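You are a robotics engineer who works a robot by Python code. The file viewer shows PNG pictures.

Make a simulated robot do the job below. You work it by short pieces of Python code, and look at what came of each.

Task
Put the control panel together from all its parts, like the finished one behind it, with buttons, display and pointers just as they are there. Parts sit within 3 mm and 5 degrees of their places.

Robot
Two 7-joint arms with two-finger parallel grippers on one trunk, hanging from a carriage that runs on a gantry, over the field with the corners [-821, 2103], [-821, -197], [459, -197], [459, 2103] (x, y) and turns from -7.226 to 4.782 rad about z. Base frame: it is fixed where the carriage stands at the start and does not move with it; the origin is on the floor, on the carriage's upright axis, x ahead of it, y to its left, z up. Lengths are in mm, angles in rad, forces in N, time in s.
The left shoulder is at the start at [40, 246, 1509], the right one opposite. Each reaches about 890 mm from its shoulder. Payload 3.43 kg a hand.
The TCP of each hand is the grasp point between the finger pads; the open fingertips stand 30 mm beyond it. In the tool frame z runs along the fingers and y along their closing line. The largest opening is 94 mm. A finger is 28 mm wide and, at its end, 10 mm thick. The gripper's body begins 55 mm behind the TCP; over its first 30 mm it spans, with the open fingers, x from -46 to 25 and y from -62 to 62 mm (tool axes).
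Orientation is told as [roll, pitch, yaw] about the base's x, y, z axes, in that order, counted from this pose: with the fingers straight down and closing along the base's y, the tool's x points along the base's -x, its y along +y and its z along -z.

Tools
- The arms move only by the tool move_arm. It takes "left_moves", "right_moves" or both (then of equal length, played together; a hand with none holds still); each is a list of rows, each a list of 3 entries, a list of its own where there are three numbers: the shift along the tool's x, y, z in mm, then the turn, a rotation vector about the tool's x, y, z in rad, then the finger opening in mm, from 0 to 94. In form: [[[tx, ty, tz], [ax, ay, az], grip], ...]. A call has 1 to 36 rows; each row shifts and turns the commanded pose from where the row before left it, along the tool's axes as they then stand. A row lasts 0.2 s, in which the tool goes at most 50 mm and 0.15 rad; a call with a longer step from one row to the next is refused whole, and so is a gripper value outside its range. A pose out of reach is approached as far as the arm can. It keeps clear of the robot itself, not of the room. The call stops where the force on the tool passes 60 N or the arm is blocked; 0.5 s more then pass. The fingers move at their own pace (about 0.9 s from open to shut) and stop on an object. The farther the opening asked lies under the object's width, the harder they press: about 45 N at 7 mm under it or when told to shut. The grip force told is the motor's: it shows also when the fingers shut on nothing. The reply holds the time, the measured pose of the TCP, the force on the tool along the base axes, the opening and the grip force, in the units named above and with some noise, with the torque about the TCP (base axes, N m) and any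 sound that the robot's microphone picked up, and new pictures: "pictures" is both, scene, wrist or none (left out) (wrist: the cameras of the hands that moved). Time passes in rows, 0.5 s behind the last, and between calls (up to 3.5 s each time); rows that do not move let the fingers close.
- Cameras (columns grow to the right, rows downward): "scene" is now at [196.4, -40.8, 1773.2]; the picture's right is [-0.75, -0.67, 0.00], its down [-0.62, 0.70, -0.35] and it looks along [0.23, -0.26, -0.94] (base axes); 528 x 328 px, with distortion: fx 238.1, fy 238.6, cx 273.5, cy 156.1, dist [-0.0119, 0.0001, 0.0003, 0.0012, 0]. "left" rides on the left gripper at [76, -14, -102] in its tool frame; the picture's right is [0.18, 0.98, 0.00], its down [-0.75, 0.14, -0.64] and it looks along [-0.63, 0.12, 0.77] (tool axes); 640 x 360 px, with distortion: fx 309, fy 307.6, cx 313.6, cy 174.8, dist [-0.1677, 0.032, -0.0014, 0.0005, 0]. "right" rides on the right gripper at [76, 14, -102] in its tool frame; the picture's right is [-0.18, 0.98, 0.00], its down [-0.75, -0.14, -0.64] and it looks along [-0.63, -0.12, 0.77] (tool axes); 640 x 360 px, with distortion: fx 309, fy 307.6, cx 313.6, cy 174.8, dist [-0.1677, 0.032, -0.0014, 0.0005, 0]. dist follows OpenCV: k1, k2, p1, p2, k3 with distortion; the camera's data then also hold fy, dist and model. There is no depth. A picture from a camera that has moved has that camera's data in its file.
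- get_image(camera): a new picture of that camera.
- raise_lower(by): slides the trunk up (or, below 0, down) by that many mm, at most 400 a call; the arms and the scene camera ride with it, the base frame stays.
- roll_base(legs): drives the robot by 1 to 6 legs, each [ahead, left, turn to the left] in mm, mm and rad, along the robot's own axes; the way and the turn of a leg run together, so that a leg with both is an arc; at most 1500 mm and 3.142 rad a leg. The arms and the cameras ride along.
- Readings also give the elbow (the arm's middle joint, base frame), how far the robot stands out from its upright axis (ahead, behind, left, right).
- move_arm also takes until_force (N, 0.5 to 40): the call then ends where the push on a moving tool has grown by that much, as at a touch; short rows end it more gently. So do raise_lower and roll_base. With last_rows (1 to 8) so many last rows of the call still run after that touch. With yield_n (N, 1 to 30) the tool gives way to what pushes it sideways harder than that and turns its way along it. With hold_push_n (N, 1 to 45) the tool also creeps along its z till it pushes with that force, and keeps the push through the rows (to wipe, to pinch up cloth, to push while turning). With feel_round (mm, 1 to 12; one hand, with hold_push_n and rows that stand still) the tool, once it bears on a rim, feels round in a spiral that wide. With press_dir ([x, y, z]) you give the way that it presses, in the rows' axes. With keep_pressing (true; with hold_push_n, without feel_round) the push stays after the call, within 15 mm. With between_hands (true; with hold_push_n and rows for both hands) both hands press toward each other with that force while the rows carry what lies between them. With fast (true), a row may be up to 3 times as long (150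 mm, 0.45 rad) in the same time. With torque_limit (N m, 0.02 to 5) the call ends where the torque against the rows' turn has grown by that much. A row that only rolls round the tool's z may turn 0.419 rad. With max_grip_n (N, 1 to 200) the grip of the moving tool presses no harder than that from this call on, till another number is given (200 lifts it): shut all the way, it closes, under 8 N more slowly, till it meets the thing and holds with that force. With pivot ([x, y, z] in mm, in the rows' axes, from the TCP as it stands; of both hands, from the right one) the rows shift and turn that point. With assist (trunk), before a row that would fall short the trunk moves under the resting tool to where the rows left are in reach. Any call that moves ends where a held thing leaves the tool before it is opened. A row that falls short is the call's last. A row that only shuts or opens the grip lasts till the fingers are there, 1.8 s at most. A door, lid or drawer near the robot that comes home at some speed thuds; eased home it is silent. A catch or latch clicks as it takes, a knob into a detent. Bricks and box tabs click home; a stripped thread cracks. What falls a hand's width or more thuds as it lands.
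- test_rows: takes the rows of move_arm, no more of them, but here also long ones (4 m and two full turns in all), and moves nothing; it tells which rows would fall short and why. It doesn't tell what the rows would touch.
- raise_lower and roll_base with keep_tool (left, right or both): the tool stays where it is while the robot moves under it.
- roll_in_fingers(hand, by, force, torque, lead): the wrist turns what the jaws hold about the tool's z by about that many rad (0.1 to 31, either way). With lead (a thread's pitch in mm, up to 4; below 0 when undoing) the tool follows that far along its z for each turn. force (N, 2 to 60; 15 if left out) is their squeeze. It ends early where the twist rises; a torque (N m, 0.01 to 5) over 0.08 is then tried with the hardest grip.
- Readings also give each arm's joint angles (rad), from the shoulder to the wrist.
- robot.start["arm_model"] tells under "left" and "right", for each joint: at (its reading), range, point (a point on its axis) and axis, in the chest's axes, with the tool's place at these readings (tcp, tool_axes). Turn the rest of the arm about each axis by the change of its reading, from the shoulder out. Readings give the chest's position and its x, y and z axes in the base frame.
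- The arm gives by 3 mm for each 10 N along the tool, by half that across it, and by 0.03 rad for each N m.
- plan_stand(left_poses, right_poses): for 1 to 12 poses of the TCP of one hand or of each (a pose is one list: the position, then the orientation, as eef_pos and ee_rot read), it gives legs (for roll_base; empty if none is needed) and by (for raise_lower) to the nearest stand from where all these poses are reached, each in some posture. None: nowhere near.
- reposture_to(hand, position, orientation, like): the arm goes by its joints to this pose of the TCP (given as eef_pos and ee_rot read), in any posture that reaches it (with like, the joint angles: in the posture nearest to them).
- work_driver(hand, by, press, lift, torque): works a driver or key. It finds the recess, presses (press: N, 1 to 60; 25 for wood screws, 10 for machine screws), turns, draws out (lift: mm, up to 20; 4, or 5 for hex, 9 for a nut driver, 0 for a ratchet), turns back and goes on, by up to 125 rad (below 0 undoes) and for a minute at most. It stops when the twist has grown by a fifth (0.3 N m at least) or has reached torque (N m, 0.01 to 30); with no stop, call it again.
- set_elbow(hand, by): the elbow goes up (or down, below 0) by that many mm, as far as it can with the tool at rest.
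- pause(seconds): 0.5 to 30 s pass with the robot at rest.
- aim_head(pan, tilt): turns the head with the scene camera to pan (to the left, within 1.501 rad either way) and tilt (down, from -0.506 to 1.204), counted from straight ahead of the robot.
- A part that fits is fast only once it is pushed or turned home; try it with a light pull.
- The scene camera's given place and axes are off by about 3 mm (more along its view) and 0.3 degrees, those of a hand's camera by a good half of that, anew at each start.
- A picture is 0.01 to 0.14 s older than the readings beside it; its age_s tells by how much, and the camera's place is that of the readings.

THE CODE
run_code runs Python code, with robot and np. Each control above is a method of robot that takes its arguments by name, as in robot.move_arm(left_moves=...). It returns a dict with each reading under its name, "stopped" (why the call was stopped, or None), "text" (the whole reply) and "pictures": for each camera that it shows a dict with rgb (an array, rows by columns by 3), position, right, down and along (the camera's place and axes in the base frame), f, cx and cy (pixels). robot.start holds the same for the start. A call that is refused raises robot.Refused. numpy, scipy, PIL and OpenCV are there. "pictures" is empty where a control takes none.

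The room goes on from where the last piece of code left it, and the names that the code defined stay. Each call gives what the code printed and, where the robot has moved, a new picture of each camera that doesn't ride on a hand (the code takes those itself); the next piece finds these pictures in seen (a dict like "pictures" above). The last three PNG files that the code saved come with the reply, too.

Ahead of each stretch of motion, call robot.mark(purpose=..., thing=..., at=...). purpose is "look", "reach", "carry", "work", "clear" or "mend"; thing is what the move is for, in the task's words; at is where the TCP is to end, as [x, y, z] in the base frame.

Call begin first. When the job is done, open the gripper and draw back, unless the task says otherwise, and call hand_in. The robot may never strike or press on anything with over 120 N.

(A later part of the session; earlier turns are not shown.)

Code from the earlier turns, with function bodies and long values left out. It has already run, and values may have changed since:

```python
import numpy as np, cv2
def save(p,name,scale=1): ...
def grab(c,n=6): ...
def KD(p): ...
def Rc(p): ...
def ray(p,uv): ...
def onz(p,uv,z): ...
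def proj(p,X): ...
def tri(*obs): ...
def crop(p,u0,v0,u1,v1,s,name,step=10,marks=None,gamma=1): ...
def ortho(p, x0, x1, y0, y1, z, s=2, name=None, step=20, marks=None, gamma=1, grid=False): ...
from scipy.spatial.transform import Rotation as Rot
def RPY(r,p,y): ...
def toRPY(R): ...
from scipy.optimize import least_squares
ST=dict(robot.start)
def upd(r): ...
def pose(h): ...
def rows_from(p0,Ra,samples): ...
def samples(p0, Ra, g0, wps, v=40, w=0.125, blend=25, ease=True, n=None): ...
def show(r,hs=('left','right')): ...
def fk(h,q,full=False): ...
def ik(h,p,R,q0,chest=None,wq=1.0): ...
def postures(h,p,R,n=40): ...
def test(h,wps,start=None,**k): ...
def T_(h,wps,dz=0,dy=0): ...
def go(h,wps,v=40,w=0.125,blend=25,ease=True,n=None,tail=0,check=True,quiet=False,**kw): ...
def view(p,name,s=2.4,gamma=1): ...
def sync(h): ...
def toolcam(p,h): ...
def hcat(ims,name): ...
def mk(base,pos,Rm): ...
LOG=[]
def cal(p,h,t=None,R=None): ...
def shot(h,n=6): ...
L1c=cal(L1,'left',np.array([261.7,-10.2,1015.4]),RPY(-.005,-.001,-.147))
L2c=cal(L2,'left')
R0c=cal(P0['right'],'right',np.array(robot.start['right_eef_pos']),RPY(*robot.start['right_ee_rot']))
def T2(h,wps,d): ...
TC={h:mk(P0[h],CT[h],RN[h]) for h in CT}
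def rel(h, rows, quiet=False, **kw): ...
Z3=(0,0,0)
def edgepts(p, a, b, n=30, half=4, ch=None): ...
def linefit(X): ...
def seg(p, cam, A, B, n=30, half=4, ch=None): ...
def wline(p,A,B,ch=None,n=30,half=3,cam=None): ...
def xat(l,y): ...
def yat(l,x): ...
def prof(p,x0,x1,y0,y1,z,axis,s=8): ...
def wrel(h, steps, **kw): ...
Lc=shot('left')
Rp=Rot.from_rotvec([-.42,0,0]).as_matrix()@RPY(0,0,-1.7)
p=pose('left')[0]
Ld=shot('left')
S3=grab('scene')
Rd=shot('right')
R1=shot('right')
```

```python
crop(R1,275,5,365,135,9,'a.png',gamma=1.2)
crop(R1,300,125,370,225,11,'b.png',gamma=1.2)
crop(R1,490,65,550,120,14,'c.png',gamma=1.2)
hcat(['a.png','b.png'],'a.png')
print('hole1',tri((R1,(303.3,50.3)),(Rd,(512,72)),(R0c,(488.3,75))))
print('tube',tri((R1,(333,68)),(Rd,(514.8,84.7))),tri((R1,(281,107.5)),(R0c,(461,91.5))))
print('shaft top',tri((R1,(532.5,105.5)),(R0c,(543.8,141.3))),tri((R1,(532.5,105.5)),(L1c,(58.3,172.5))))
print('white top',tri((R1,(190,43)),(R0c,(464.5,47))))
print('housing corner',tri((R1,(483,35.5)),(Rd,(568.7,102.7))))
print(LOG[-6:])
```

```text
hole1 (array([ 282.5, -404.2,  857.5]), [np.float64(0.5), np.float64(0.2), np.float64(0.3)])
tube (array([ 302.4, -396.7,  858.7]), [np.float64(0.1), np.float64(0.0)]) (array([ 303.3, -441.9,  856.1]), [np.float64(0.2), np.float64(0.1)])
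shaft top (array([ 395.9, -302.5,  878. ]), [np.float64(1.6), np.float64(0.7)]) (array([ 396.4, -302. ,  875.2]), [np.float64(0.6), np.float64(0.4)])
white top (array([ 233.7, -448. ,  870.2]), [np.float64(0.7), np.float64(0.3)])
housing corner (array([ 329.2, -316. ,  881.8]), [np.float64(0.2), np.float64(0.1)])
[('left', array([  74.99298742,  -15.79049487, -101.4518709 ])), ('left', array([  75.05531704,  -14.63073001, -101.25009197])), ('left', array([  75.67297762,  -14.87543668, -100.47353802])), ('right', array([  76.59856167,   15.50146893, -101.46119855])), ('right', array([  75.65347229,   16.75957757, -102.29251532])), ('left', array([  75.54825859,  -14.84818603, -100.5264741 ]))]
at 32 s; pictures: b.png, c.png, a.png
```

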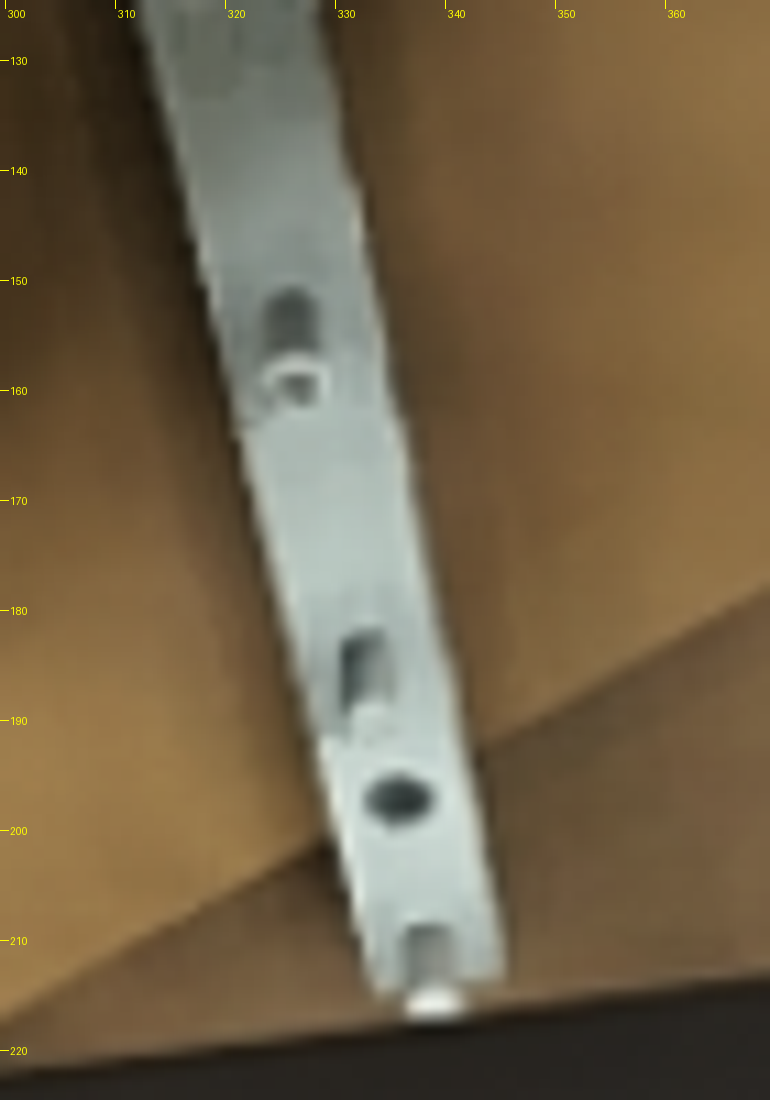

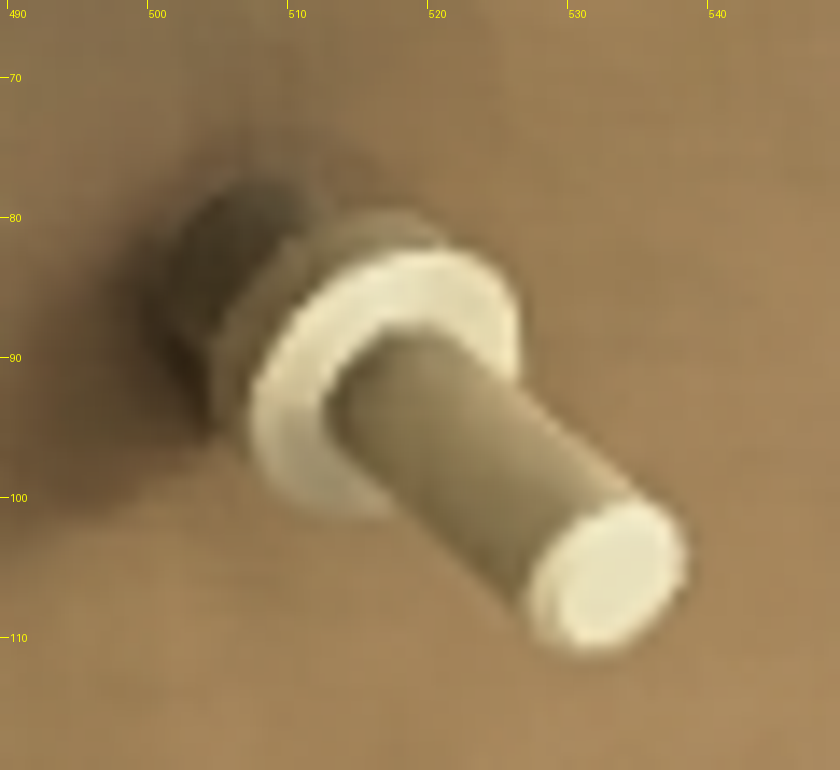

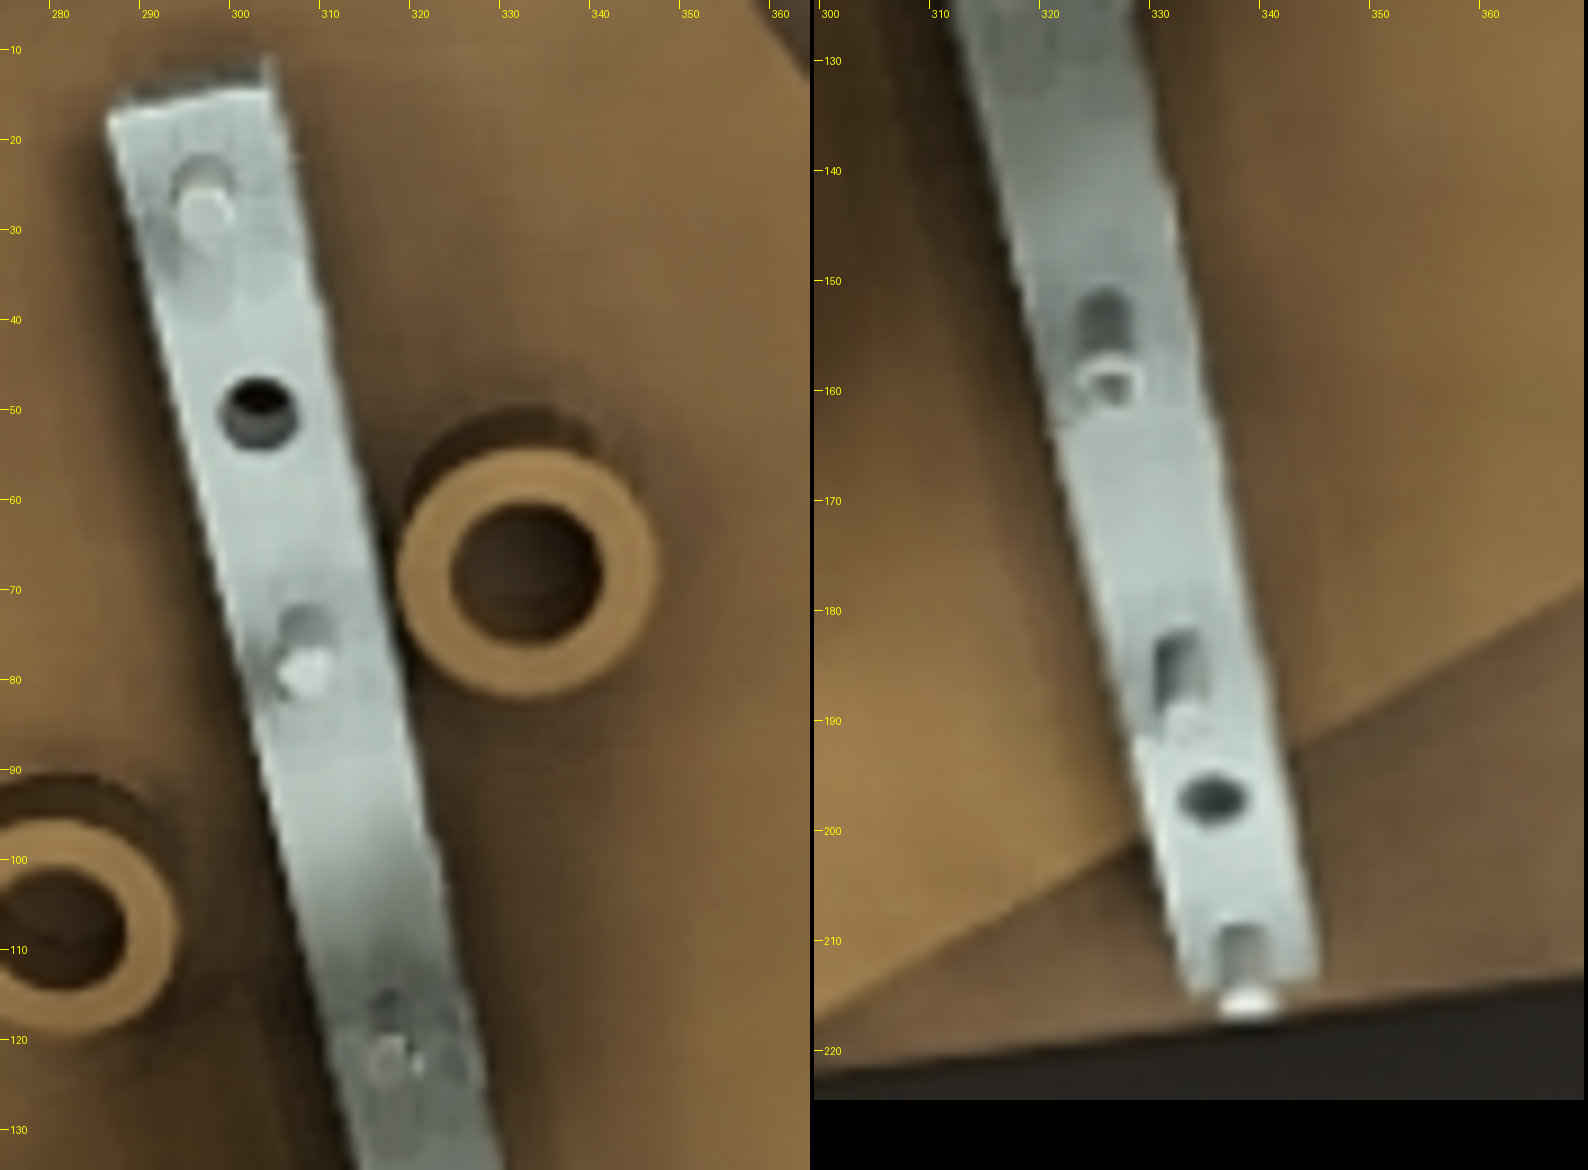

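```python
for z in(855,856.5,858):
    a=onz(R1,[(303.3,50.5),(335.8,197.3),(286.5,17.5),(305,14.3),(333.7,215),(345.3,213.2)],z)
    print(z,a[:2].round(1),np.linalg.norm(a[0]-a[1]).round(1),np.linalg.norm(a[2]-a[3]).round(1),np.linalg.norm(a[4]-a[5]).round(1),np.arctan2(*(a[1]-a[0])[[1,0]]).round(4))
print('tray edge',tri((R1,(409,79)),(Rd,(545.8,10.7)))) 
crop(L2c,215,160,270,220,16,'a.png',gamma=.5)
crop(Lc,100,100,260,225,9,'b.png',gamma=.6)
crop(Rd,480,45,540,115,14,'c.png',gamma=1)
for z in(868,):
    print('pegs Lc',onz(Lc,[(218,178.5)],z))
```

```text
855 [[ 282.9 -404.7  855. ]
 [ 396.8 -464.5  855. ]] 128.6 11.0 10.7 -0.4839
856.5 [[ 282.6 -404.3  856.5]
 [ 395.6 -463.7  856.5]] 127.6 10.9 10.6 -0.4839
858 [[ 282.3 -404.   858. ]
 [ 394.4 -462.9  858. ]] 126.6 10.8 10.6 -0.4839
tray edge (array([ 241.4, -379. ,  922.4]), [np.float64(165.4), np.float64(51.1)])
pegs Lc [[ 273.54987085 -128.11761566  868.        ]]
at 32 s; pictures: a.png, b.png, c.png
```

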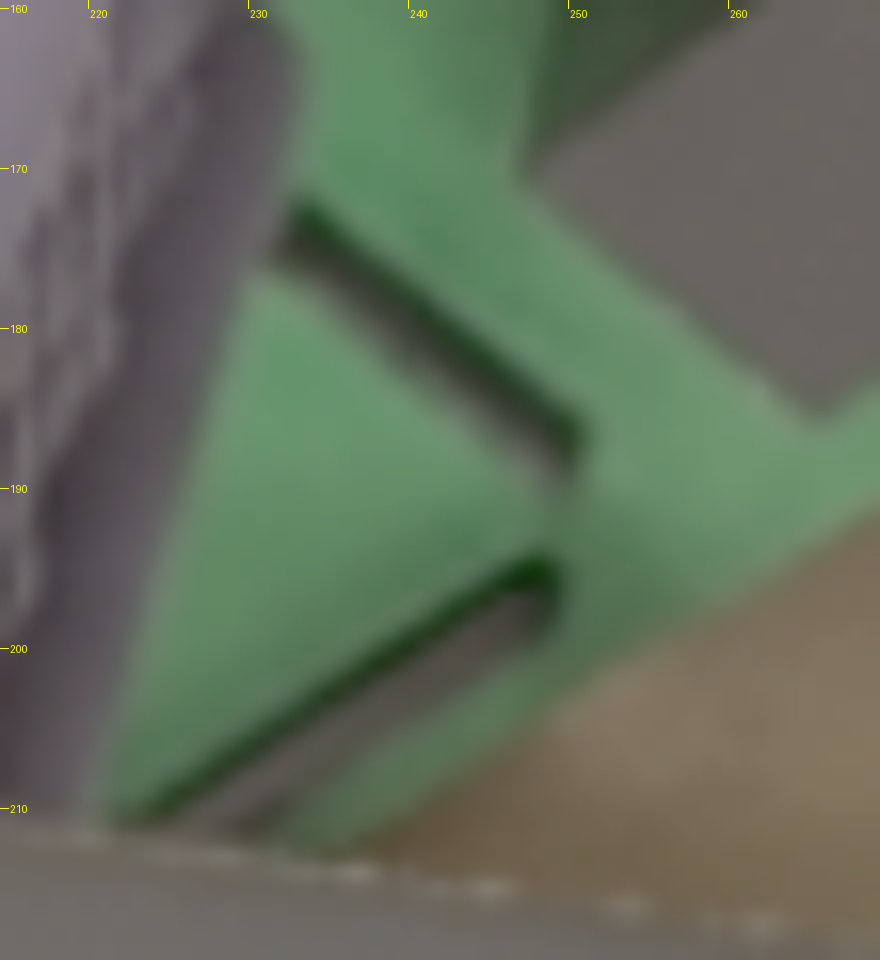

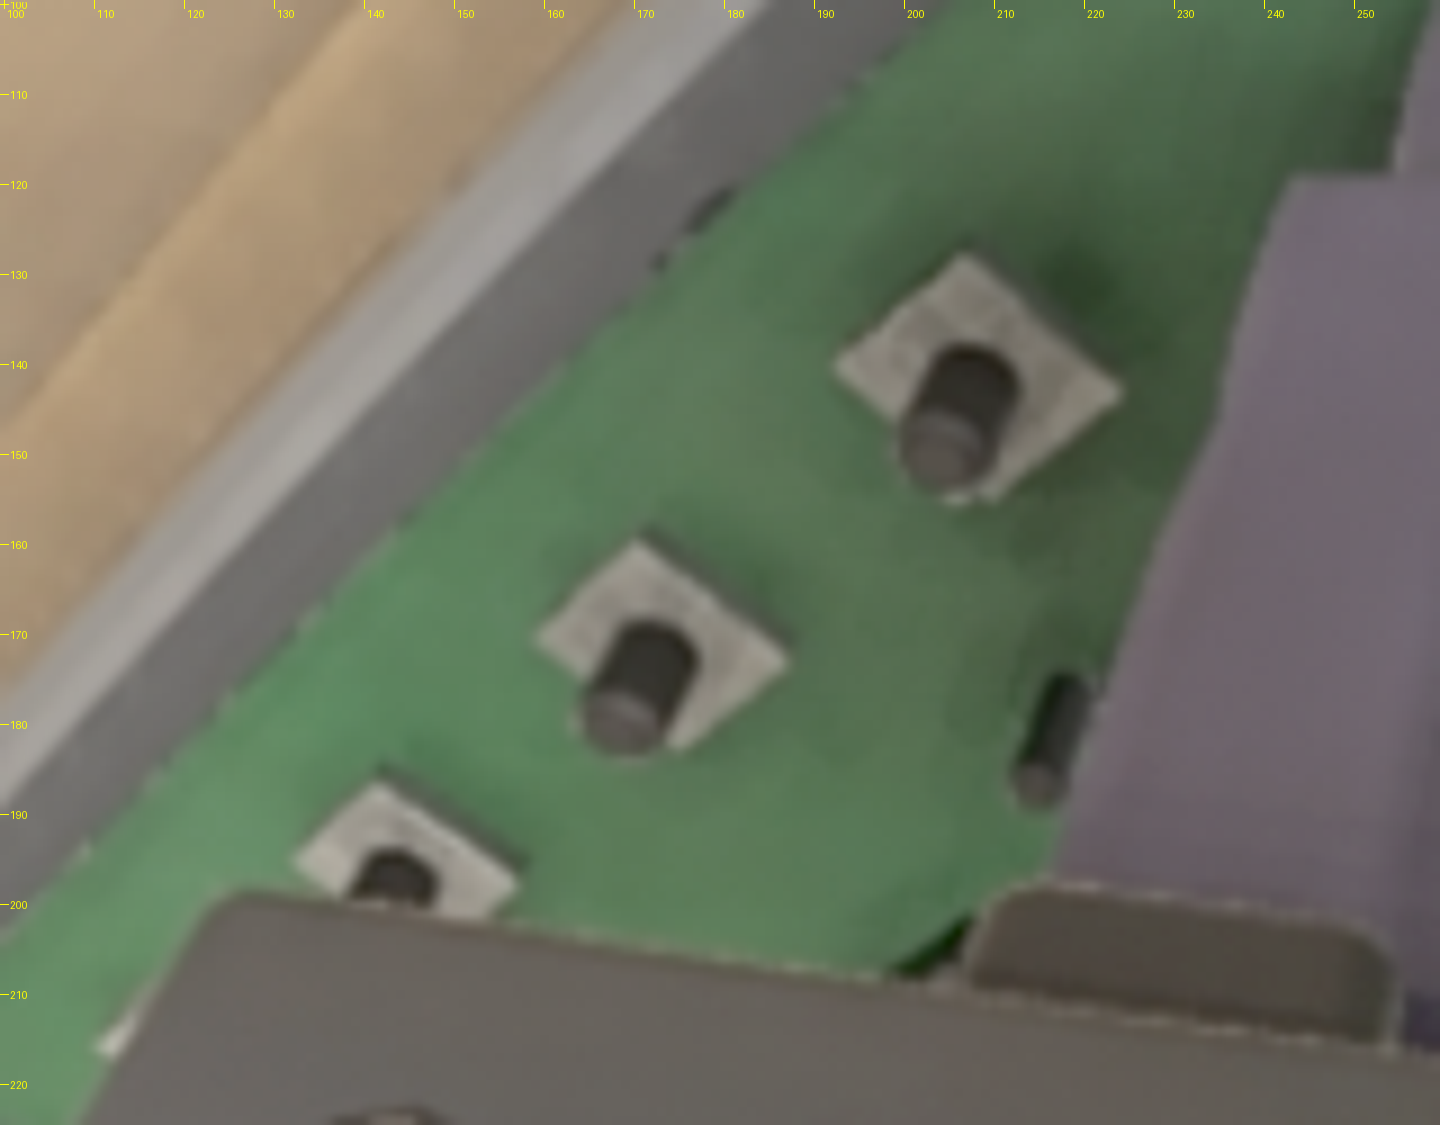

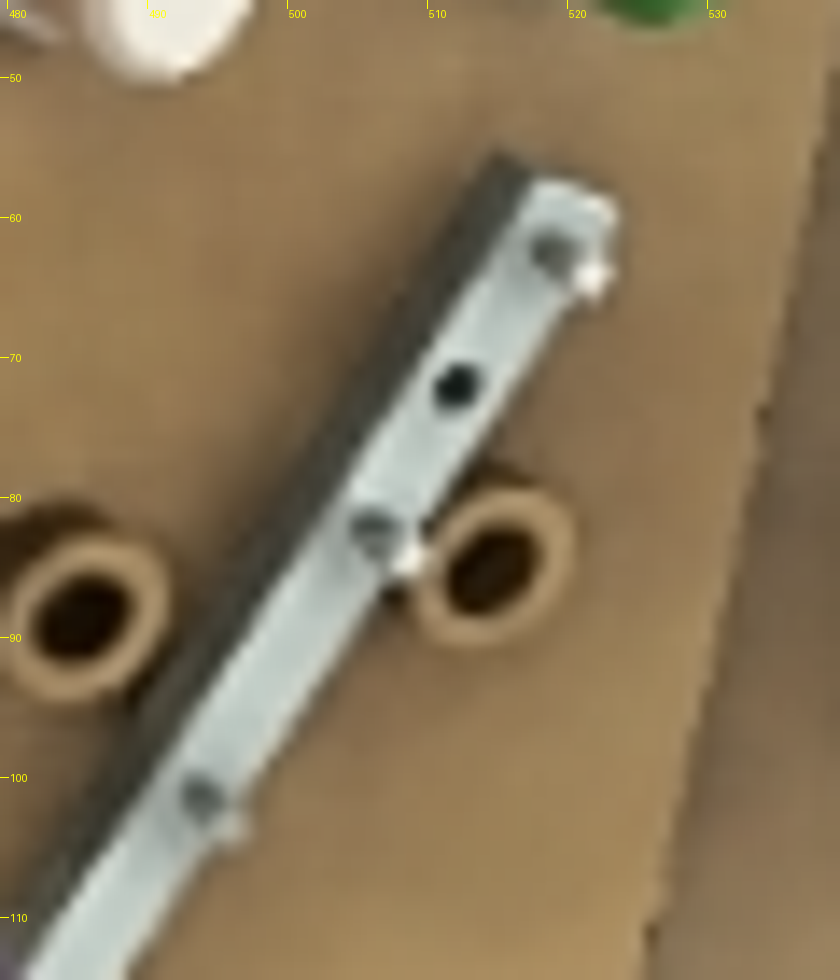

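```python
def height(p,uv0,uv1,z0):
    X=onz(p,uv0,z0)
    s=least_squares(lambda h:proj(p,X+[0,0,h[0]])-uv1,[5.]);return X.round(1),s.x[0].round(1),s.fun.round(1)
print('guide',height(Rd,(517.7,57.2),(514.9,55.1),856))
print('pipe',height(R1,(325.7,152.8),(326.3,159.3),856))
print('rail',height(L2c,(248.7,194),(248.5,196.8),850),height(L2c,(251,184.7),(250.7,187.5),850))
print('peg',height(Lc,(218.2,176.8),(214.8,187),868))
print('switch base',height(Lc,(171.3,157.5),(170.7,159.3),868))
print('post',height(Lc,(207.3,142.3),(204.5,150),870),height(Lc,(172,173),(169,180),870))
print('post dia',np.linalg.norm(np.diff(onz(Lc,[(201,142),(212.7,143)],870),axis=0)),'peg dia',np.linalg.norm(np.diff(onz(Lc,[(213.2,181),(219.3,182.5)],872),axis=0)))
print('block',height(L2c,(278,138),(276.5,149.8),851))
print('tray',tri((R1,(333,68)),(Rd,(514.8,84.7))),height(R1,(333,54.3),(332.7,49.5),857))
```

```text
guide (array([ 262.1, -397.9,  856. ]), np.float64(-7.8), array([-0.1,  0.1]))
pipe (array([ 353.1, -441.8,  856. ]), np.float64(8.3), array([-0.3,  0. ]))
rail (array([ 544.8, -115.5,  850. ]), np.float64(3.3), array([-0.2, -0. ])) (array([ 534.1, -114.2,  850. ]), np.float64(3.3), array([-0.1, -0. ]))
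peg (array([ 272.8, -127. ,  868. ]), np.float64(8.6), array([-0.2, -0.1]))
switch base (array([ 247.1, -137.4,  868. ]), np.float64(1.5), array([-0.3, -0.2]))
post (array([ 253., -112.,  870.]), np.float64(6.6), array([-0.7, -0.3])) (array([ 253.4, -144.5,  870. ]), np.float64(5.8), array([-0.6, -0.3]))
post dia 6.1221224977340585 peg dia 3.460880281429205
block (array([485.7, -97.7, 851. ]), np.float64(14.3), array([1., 0.]))
tray (array([ 302.4, -396.7,  858.7]), [np.float64(0.1), np.float64(0.0)]) (array([ 295.8, -391.6,  857. ]), np.float64(-9.6), array([-0.5,  0.1]))
at 32 s; pictures: none, as the robot has not moved
```

```python
sync('right')
h1,h2=onz(R1,[(303.3,50.5),(335.8,197.3)],856);gd=(h2-h1)/np.linalg.norm(h2-h1)
for off in(40,48):
    g=h1+gd*off;print(g)
print('A',T_('right',[((g[0],g[1],882),-.484),((g[0],g[1],925),-.484),((300,-300,945),-1.1),((273,-175,925),-1.57),((273,-175,902),-1.57)]))
print('B',T_('right',[((g[0],g[1],882),-.484),((g[0],g[1],925),-.484),((300,-300,945),.5),((273,-207,925),1.57),((273,-207,902),1.57)]))
q=np.array(ST['right_joint angles'])
for yaw,y in((-1.57,-175),(1.57,-207)):
    qq=q.copy()
    for t in np.linspace(0,1,12):
        qq,e,el=ik('right',np.array([g[0],g[1],925])*(1-t)+t*np.array([273,y,902]),RPY(0,0,-.484*(1-t)+t*yaw),qq)
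    print(qq.round(2),e,el.round())
```

```text
[ 318.10400284 -423.07255561  856.        ]
[ 325.18533202 -426.79475617  856.        ]
A every row is in reach
B every row is in reach
[-0.16  0.31 -0.46  1.71 -0.93 -1.32  3.  ] 0.0015924815537441382 [  16. -372. 1183.]
[ 0.62  0.69 -1.53  1.72 -0.99 -0.77  0.78] 0.0010198391549499613 [ 204. -473. 1281.]
at 32 s; pictures: scene
```

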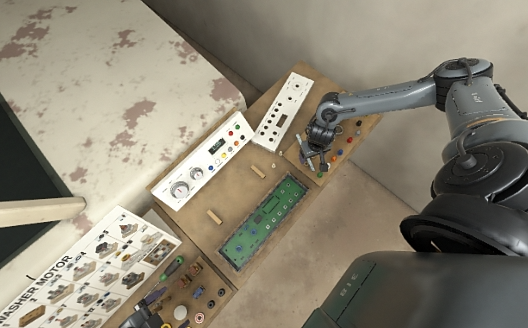

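```python
g=h1+gd*61
r=go('right',[((g[0]-3,g[1]+1.5,908),RPY(0,0,-.484),19),((g[0],g[1],892),RPY(0,0,-.484),19)],v=22,blend=8,tail=1)
R2=shot('right')
crop(R2,240,0,400,225,5,'a.png',gamma=1)
```

```text
t=33.8 stopped=None
 right p=[338.4, -433.9, 891.8] rpy=[-0.001, 0.005, -0.488] F=[-0.2, -0.3, 0.2] M=[0.02, 0.0, -0.02] open=18.7 gf=0.0 q=[0.38, 0.99, -1.06, 1.47, -0.91, -0.47, 2.2]
 | right joints allow a turn about the tool's z of: [0.873, -5.76]
 rows 7 err [ 1.7 -1.1 -0.2]
at 34 s; pictures: scene, a.png
```

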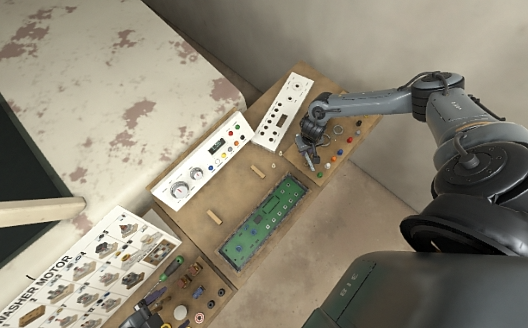

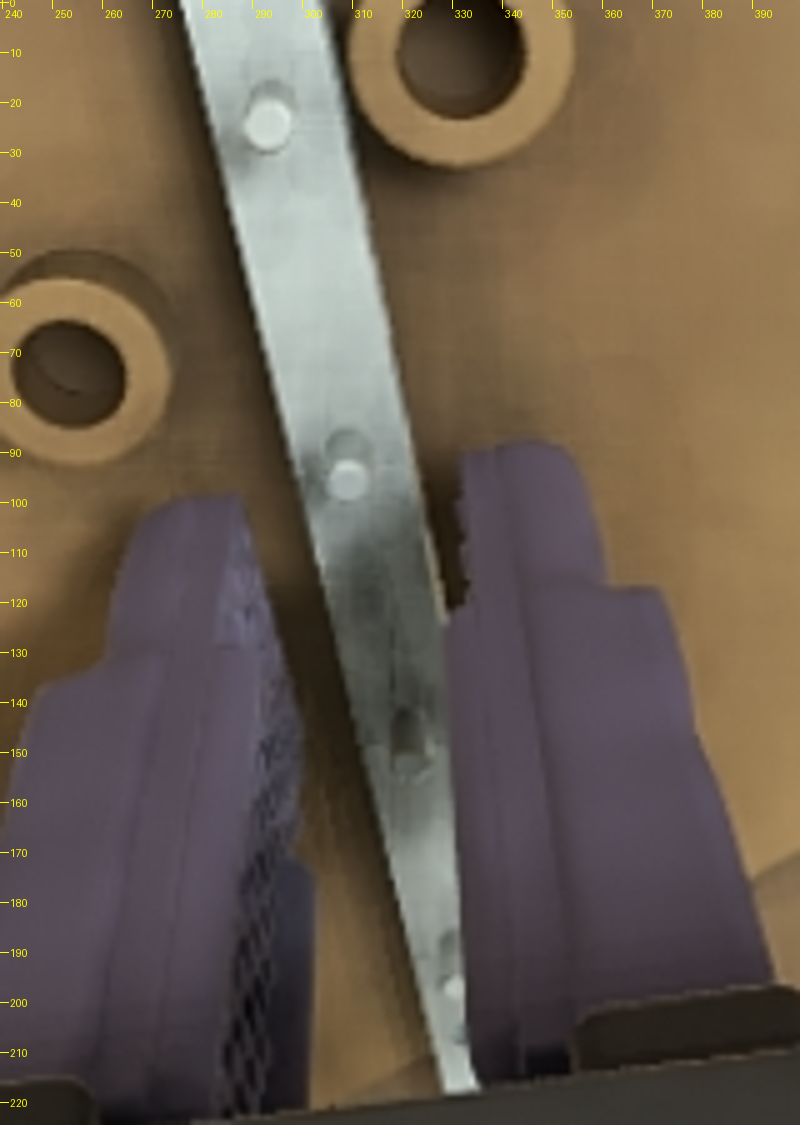

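```python
T=TC['right']
pp=[(293,24.2),(309,95.5),(321.5,151.5),(330.5,197)]
for z in(26,28,30):
    a=onz(T,pp,z);print(z,a[:,:2].round(1).tolist(),np.linalg.norm(np.diff(a,axis=0),axis=1).round(2))
for z in(863,864,865):
    a=onz(R1,[(297,27.8),(308,79),(317.5,122),(326.3,159.3),(333,190.3),(339,216)],z);print(z,np.linalg.norm(np.diff(a,axis=0),axis=1).round(2),np.linalg.norm(a[0]-a[-1]).round(1),a[1].round(1))
print(tri((R1,(308,79)),(R2,pp[0])),tri((R1,(333,68)),(R2,(331.5,9.5))))
for z in(35,36,37):
    for x in(45,20): print(z,x,prof(R2|{k:T[k] for k in('position','right','down','along')},x-4,x+4,-9,9,z,'y'))
print(proj(T,[(14,9.35+.6,30),(14,-9.35-.6,30)]))
```

```text
26 [[46.2, 0.2], [15.2, 0.4], [-15.7, 0.6], [-47.6, 0.3]] [31.07 30.83 31.92]
28 [[45.8, -0.0], [14.2, 0.2], [-17.1, 0.4], [-49.5, 0.1]] [31.57 31.32 32.43]
30 [[45.4, -0.2], [13.3, -0.0], [-18.5, 0.2], [-51.4, -0.2]] [32.06 31.81 32.94]
863 [32.11 31.72 32.72 32.23 31.65] 160.4 [ 296.9 -412.3  863. ]
864 [31.94 31.55 32.54 32.06 31.48] 159.6 [ 296.6 -412.1  864. ]
865 [31.76 31.37 32.36 31.88 31.3 ] 158.7 [ 296.3 -411.8  865. ]
(array([ 298.6, -413.8,  857.4]), [np.float64(0.2), np.float64(0.3)]) (array([ 305. , -398.2,  850.5]), [np.float64(0.0), np.float64(0.1)])
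35 45 [(6.86, -138), (5.74, 278), (-5.37, -324), (-6.28, 49)]
35 20 [(5.78, 214), (-5.26, -323)]
36 45 [(6.82, -143), (5.68, 280), (-5.51, -324), (-6.44, 51)]
36 20 [(5.73, 218), (-5.41, -326)]
37 45 [(6.77, -146), (5.62, 277), (-5.65, -330), (-6.58, 52)]
37 20 [(5.7, 223), (-5.55, -329)]
[[330.63874757  90.40931006]
 [287.31059981  97.92227558]]
at 34 s; pictures: none, as the robot has not moved
```

```python
r=rel('right',[((0,0,5),Z3,19),((0,0,4),Z3,19),((0,0,2),Z3,19),(Z3,Z3,0)])
R3=shot('right')
robot.mark(purpose='carry',thing='light guide',at=[273,-194,902])
p=pose('right')[0]
r=go('right',[(p+[0,0,20],None,0),(p+[-8,25,48],RPY(0,0,-.25),0),((285,-300,940),RPY(0,0,.9),0),((284,-236,928),RPY(0,0,np.pi/2),0)],v=30,blend=12,tail=1)
R4=shot('right');Lf=shot('left')
crop(R3,240,0,400,225,5,'a.png',gamma=1)
crop(R4,0,0,640,240,2,'b.png',step=40,gamma=.7)
crop(R4,240,0,400,225,5,'c.png',gamma=.7);hcat(['a.png','c.png'],'a.png')
```

```text
t=35.5 stopped=None
 right p=[336.6, -434.0, 881.0] rpy=[-0.001, 0.004, -0.488] F=[-0.6, 0.1, 0.6] M=[0.02, 0.03, -0.01] open=9.7 gf=45.0 q=[0.37, 0.97, -1.07, 1.43, -0.88, -0.47, 2.17]
 | right joints allow a turn about the tool's z of: [3.84, -5.76]
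t=40.0 stopped=None
 right p=[285.0, -235.4, 929.3] rpy=[-0.003, 0.005, 1.571] F=[0.4, -0.4, -0.1] M=[0.04, -0.03, 0.01] open=9.7 gf=44.9 q=[0.61, 0.78, -1.44, 1.8, -1.08, -0.76, 0.78]
 | right joints allow a turn about the tool's z of: [5.76, -4.189]
 rows 21 err [1.  0.6 1.3]
at 40 s; pictures: scene, b.png, c.png, a.png
```

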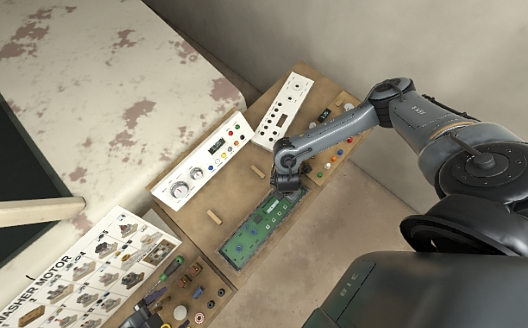

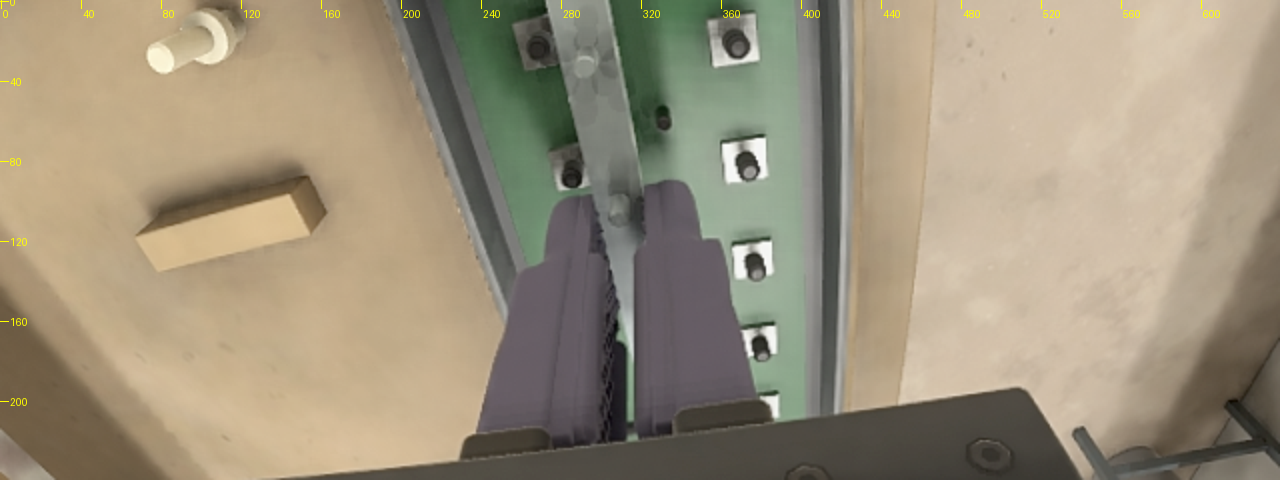

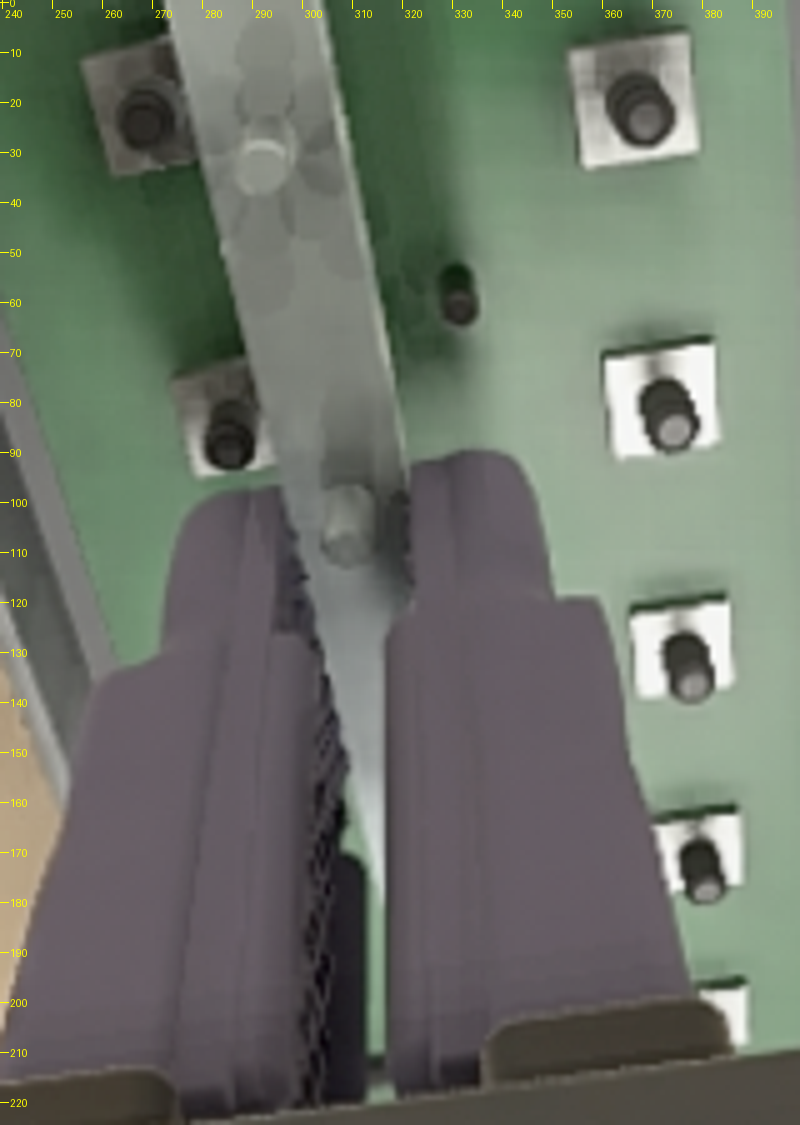

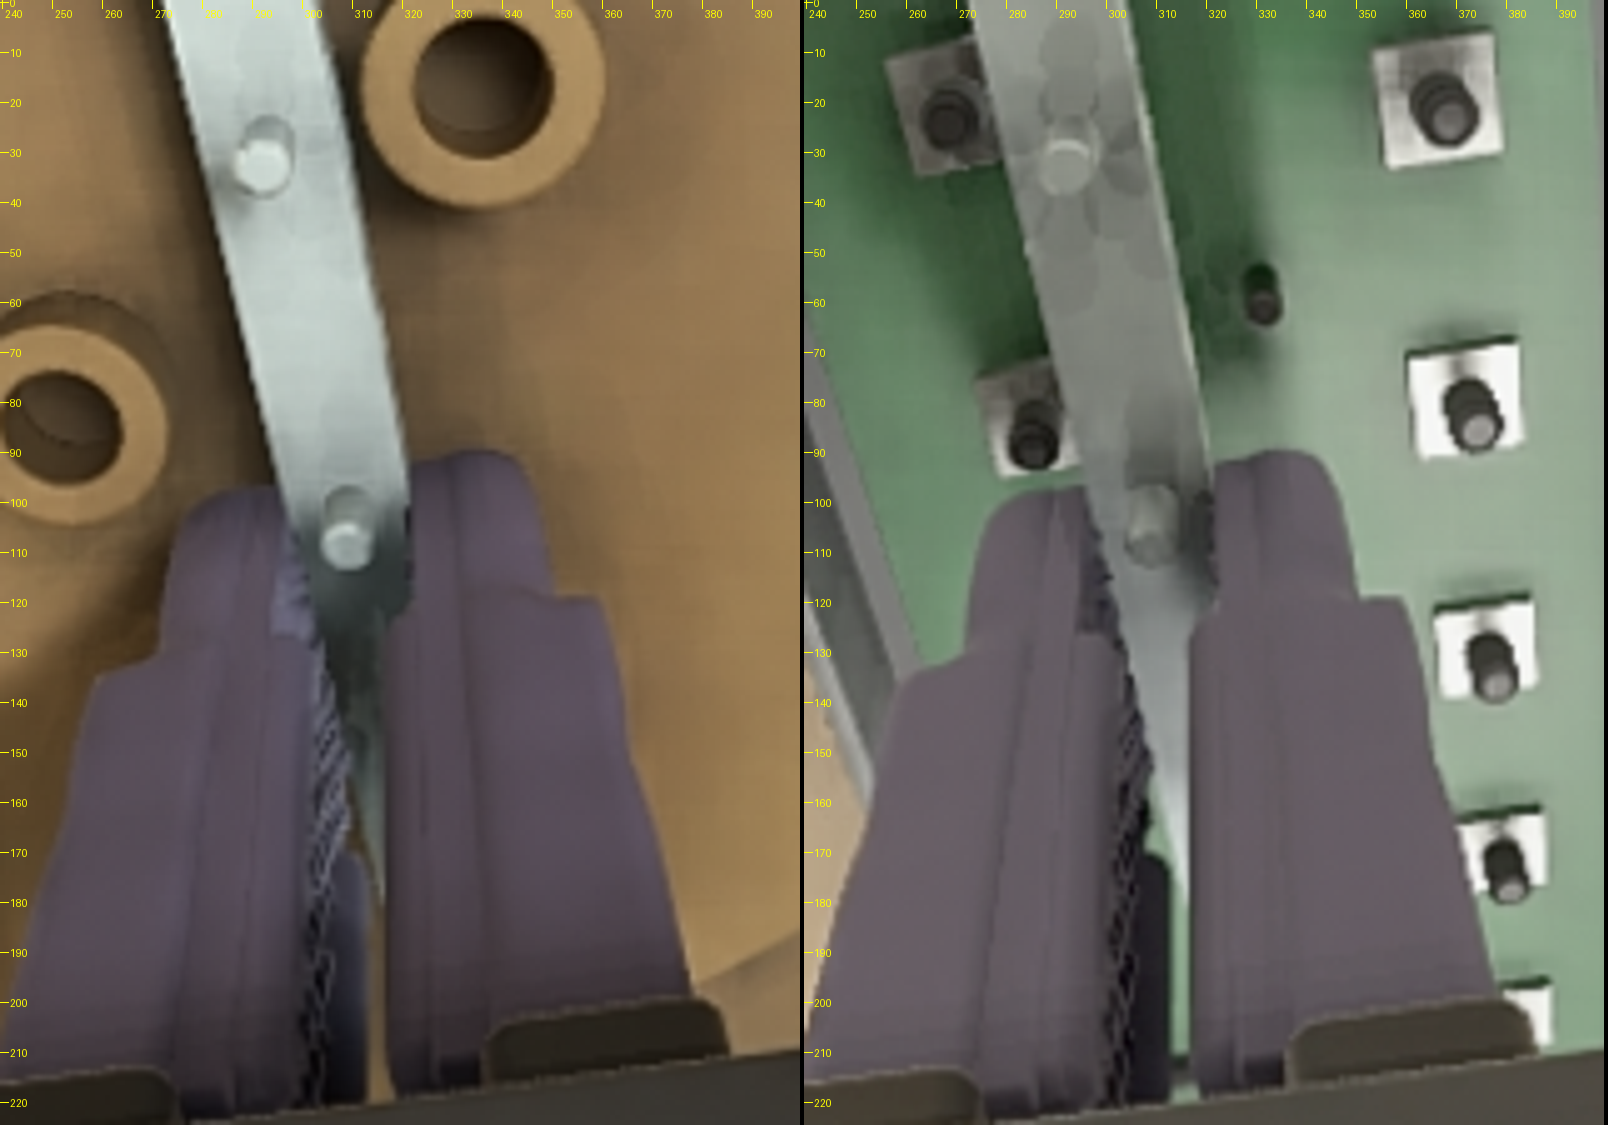

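```python
def tool(p): 
    q=dict(p);q.update({k:TC[p['h']][k] for k in('position','right','down','along')});return q
ortho(R4,225,330,-300,-110,869.5,8,'a.png',10,gamma=.7)
def square(p,cx,cy,z,hw=6.3):
    ex=prof(p,cx-hw-2,cx+hw+2,cy-5.3,cy-3.8,z,'x');ey=prof(p,cx-5.3,cx-3.8,cy-hw-2,cy+hw+2,z,'y')
    return ex,ey
for y in(-272,-240,-208,-176): print(y,*square(R4,254,y,869.5),sep='\n   ')
for z in(25.5,):
    for x in(50,35,22): print(z,x,prof(tool(R4),x-4,x+4,-9,9,z,'y'))
for z in(18,19,20):
    a=onz(T,[(291.8,33),(309,108.5)],z);print(z,a.round(2).tolist(),np.linalg.norm(a[0]-a[1]))
for z in(25,26,27):
    a=onz(T,[(293.3,28),(309.5,101.2)],z);print(z,a.round(2).tolist(),np.linalg.norm(a[0]-a[1]))
crop(R4,315,40,350,75,20,'b.png',gamma=.6);crop(R3,275,15,310,50,20,'c.png',gamma=1.3);hcat(['b.png','c.png'],'b.png')
```

```text
-272
   [(259.66, -11), (258.76, 59), (257.61, -27), (257.02, -13), (256.34, -15), (256.09, -16), (253.71, -9), (252.75, -14), (251.86, 20), (251.66, 21), (250.65, 9), (249.95, 14), (249.53, 38), (249.19, 33), (248.59, 11), (248.11, 15), (247.56, 12), (246.6, 46)]
   [(-264.7, 327), (-266.88, -230), (-267.41, -140), (-269.81, 76), (-270.45, 86), (-270.84, 90), (-271.4, 56), (-273.64, -63), (-275.38, 72), (-276.32, -244), (-277.28, 72), (-279.11, 64), (-279.69, -260)]
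-240
   [(259.78, 48), (259.24, -274), (258.6, 185), (256.53, 42), (254.79, -48), (250.33, 52), (249.83, 54), (248.97, -56), (248.56, -45), (248.04, -43), (247.45, 88), (246.54, 60)]
   [(-232.5, 155), (-233.55, -198), (-234.28, -129), (-236.27, 172), (-238.11, 202), (-244.31, -553), (-245.41, 188)]
-208
   [(261.69, 140), (260.61, -27), (259.55, -92), (259.06, -110), (258.12, 101), (257.05, -51), (255.96, -33), (254.78, 38), (253.94, -23), (253.59, -31), (250.82, 73), (250.29, 78), (249.27, -51), (248.86, -45), (248.29, -55), (247.59, 143), (246.62, 34)]
   [(-203.95, 120), (-206.55, 121), (-212.04, -315), (-212.4, -365), (-213.68, 165)]
-176
   [(259.06, 30), (258.68, 43), (257.62, -45), (257.16, -19), (256.44, 36), (255.54, -33), (254.36, -43), (253.08, -36), (251.67, 99), (251.0, -19), (250.61, 27), (250.14, 27), (248.49, -64), (247.46, 110), (246.91, 54)]
   [(-168.17, 94), (-170.36, 85), (-171.34, 57), (-180.28, -381), (-182.08, 159)]
25.5 50 [(6.11, 264), (5.42, -111), (-5.36, -208)]
25.5 35 [(6.17, 245), (5.36, -80), (-5.53, -199)]
25.5 22 [(6.09, 173), (5.47, -86), (-5.81, -36), (-6.85, -94)]
18 [[44.88, -0.09, 18.0], [12.96, 0.05, 18.0]] 31.921724878101923
19 [[44.65, -0.21, 19.0], [12.45, -0.06, 19.0]] 32.194560133470304
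20 [[44.41, -0.32, 20.0], [11.94, -0.18, 20.0]] 32.4673953888387
25 [[45.0, 0.09, 25.0], [12.89, 0.17, 25.0]] 32.111873094725624
26 [[44.77, -0.02, 26.0], [12.4, 0.06, 26.0]] 32.37083981323148
27 [[44.55, -0.12, 27.0], [11.92, -0.05, 27.0]] 32.62980653173734
at 40 s; pictures: a.png, c.png, b.png
```

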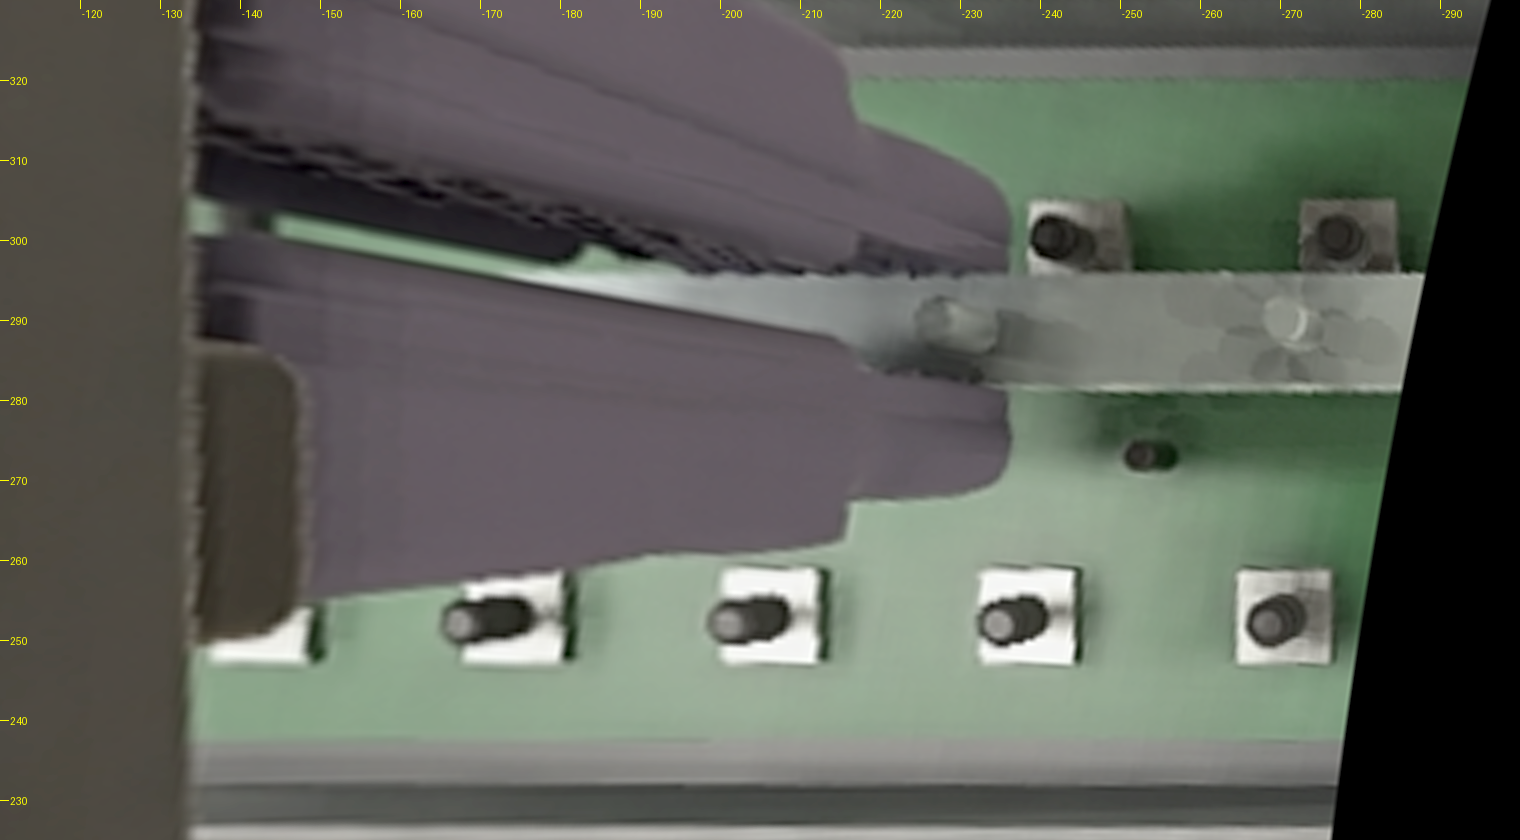

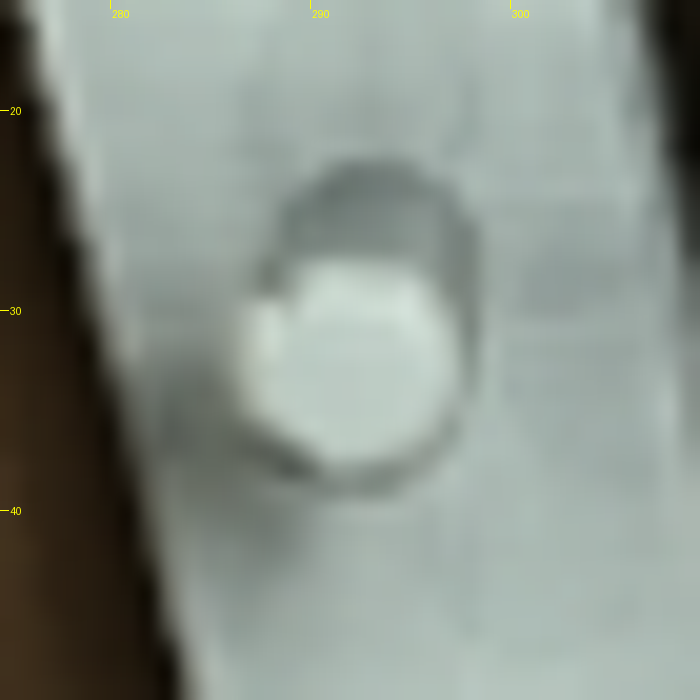

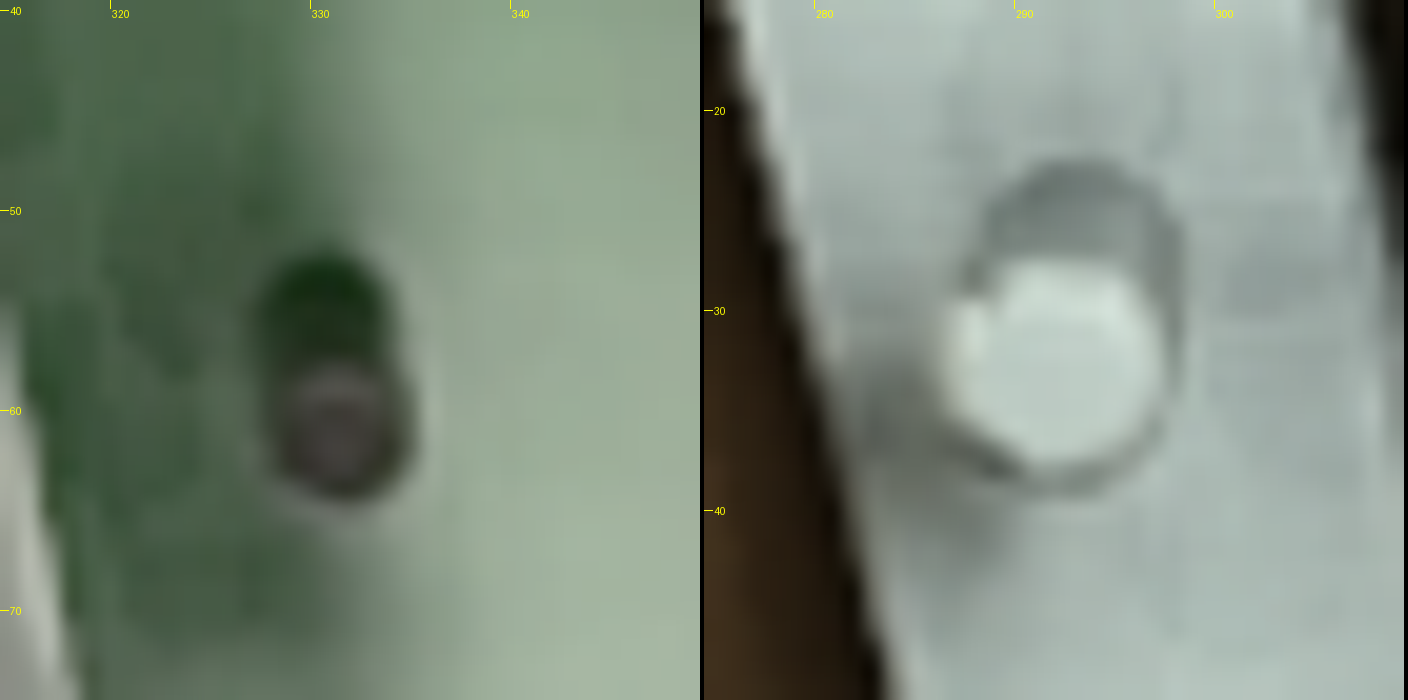

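```python
sync('right')
r=go('right',[((273.1,-196,919),RPY(0,0,np.pi/2),0),((273.1,-193.9,914),RPY(0,0,np.pi/2),0)],v=15,blend=3,tail=1)
R5=shot('right');Lf=shot('left')
ortho(R5,225,330,-260,-100,870,9,'a.png',10,gamma=.7)
def sqfit(p,cx,cy,z,hw=6,s=10):
    # centre of a bright square by its four edges
    o=ortho(p,cx-9,cx+9,cy-9,cy+9,z,s).astype(float);w=o.min(2)
    c=9-(np.arange(18*s)+.5)/s
    side=(np.abs(c)>3.7)&(np.abs(c)<5.2);res=[]
    for v in(w[:,side].mean(1),w[side].mean(0)):
        from scipy.ndimage import gaussian_filter1d
        g=gaussian_filter1d(v,3,order=1);e=[]
        for sg in(1,-1):
            m=np.abs(c-sg*hw)<2.2;gg=np.clip(g*sg,0,None)*m;gg=np.clip(gg-.5*gg.max(),0,None);e.append((gg*c).sum()/gg.sum())
        res+= [np.mean(e),e[0]-e[1]]
    return np.array([cx+res[0],cy+res[2],res[1],res[3]]).round(2)
for y in(-270.5,-238.4,-206.2,-174): print(sqfit(R4,253.1,y,870))
for y in(-238.4,-206.2,-174,-142): print(sqfit(R5,253.1,y,870))
t,R=pose('right');print(t+R@[44.8,0,33],t+R@[-51.2,0.2,33])
crop(Lf,250,130,350,215,10,'b.png',gamma=.7)
```

```text
t=41.5 stopped=None
 right p=[272.7, -195.0, 911.2] rpy=[0.002, -0.002, 1.571] F=[0.5, -0.7, -0.6] M=[0.04, -0.02, 0.02] open=9.7 gf=45.0 q=[0.58, 0.67, -1.46, 1.74, -1.07, -0.81, 0.81]
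 | right joints allow a turn about the tool's z of: [5.411, -4.363]
 rows 7 err [-0.4 -1.1 -2.8]
[ 252.93 -270.6    11.49   11.51]
[ 252.92 -238.61   11.59   11.6 ]
[ 253.01 -206.55   11.62   11.87]
[ 252.46 -174.55   10.36   12.04]
[ 253.31 -238.64   11.54   11.07]
[ 252.42 -207.39    9.53   11.19]
[ 253.62 -175.58   11.88   11.69]
code49:15: RuntimeWarning: invalid value encountered in scalar divide
  m=np.abs(c-sg*hw)<2.2;gg=np.clip(g*sg,0,None)*m;gg=np.clip(gg-.5*gg.max(),0,None);e.append((gg*c).sum()/gg.sum())
[    nan -142.84     nan   13.53]
[ 272.64311114 -239.73392309  878.11053206] [ 272.42355896 -143.73415862  878.30293193]
at 42 s; pictures: scene, a.png, b.png
```

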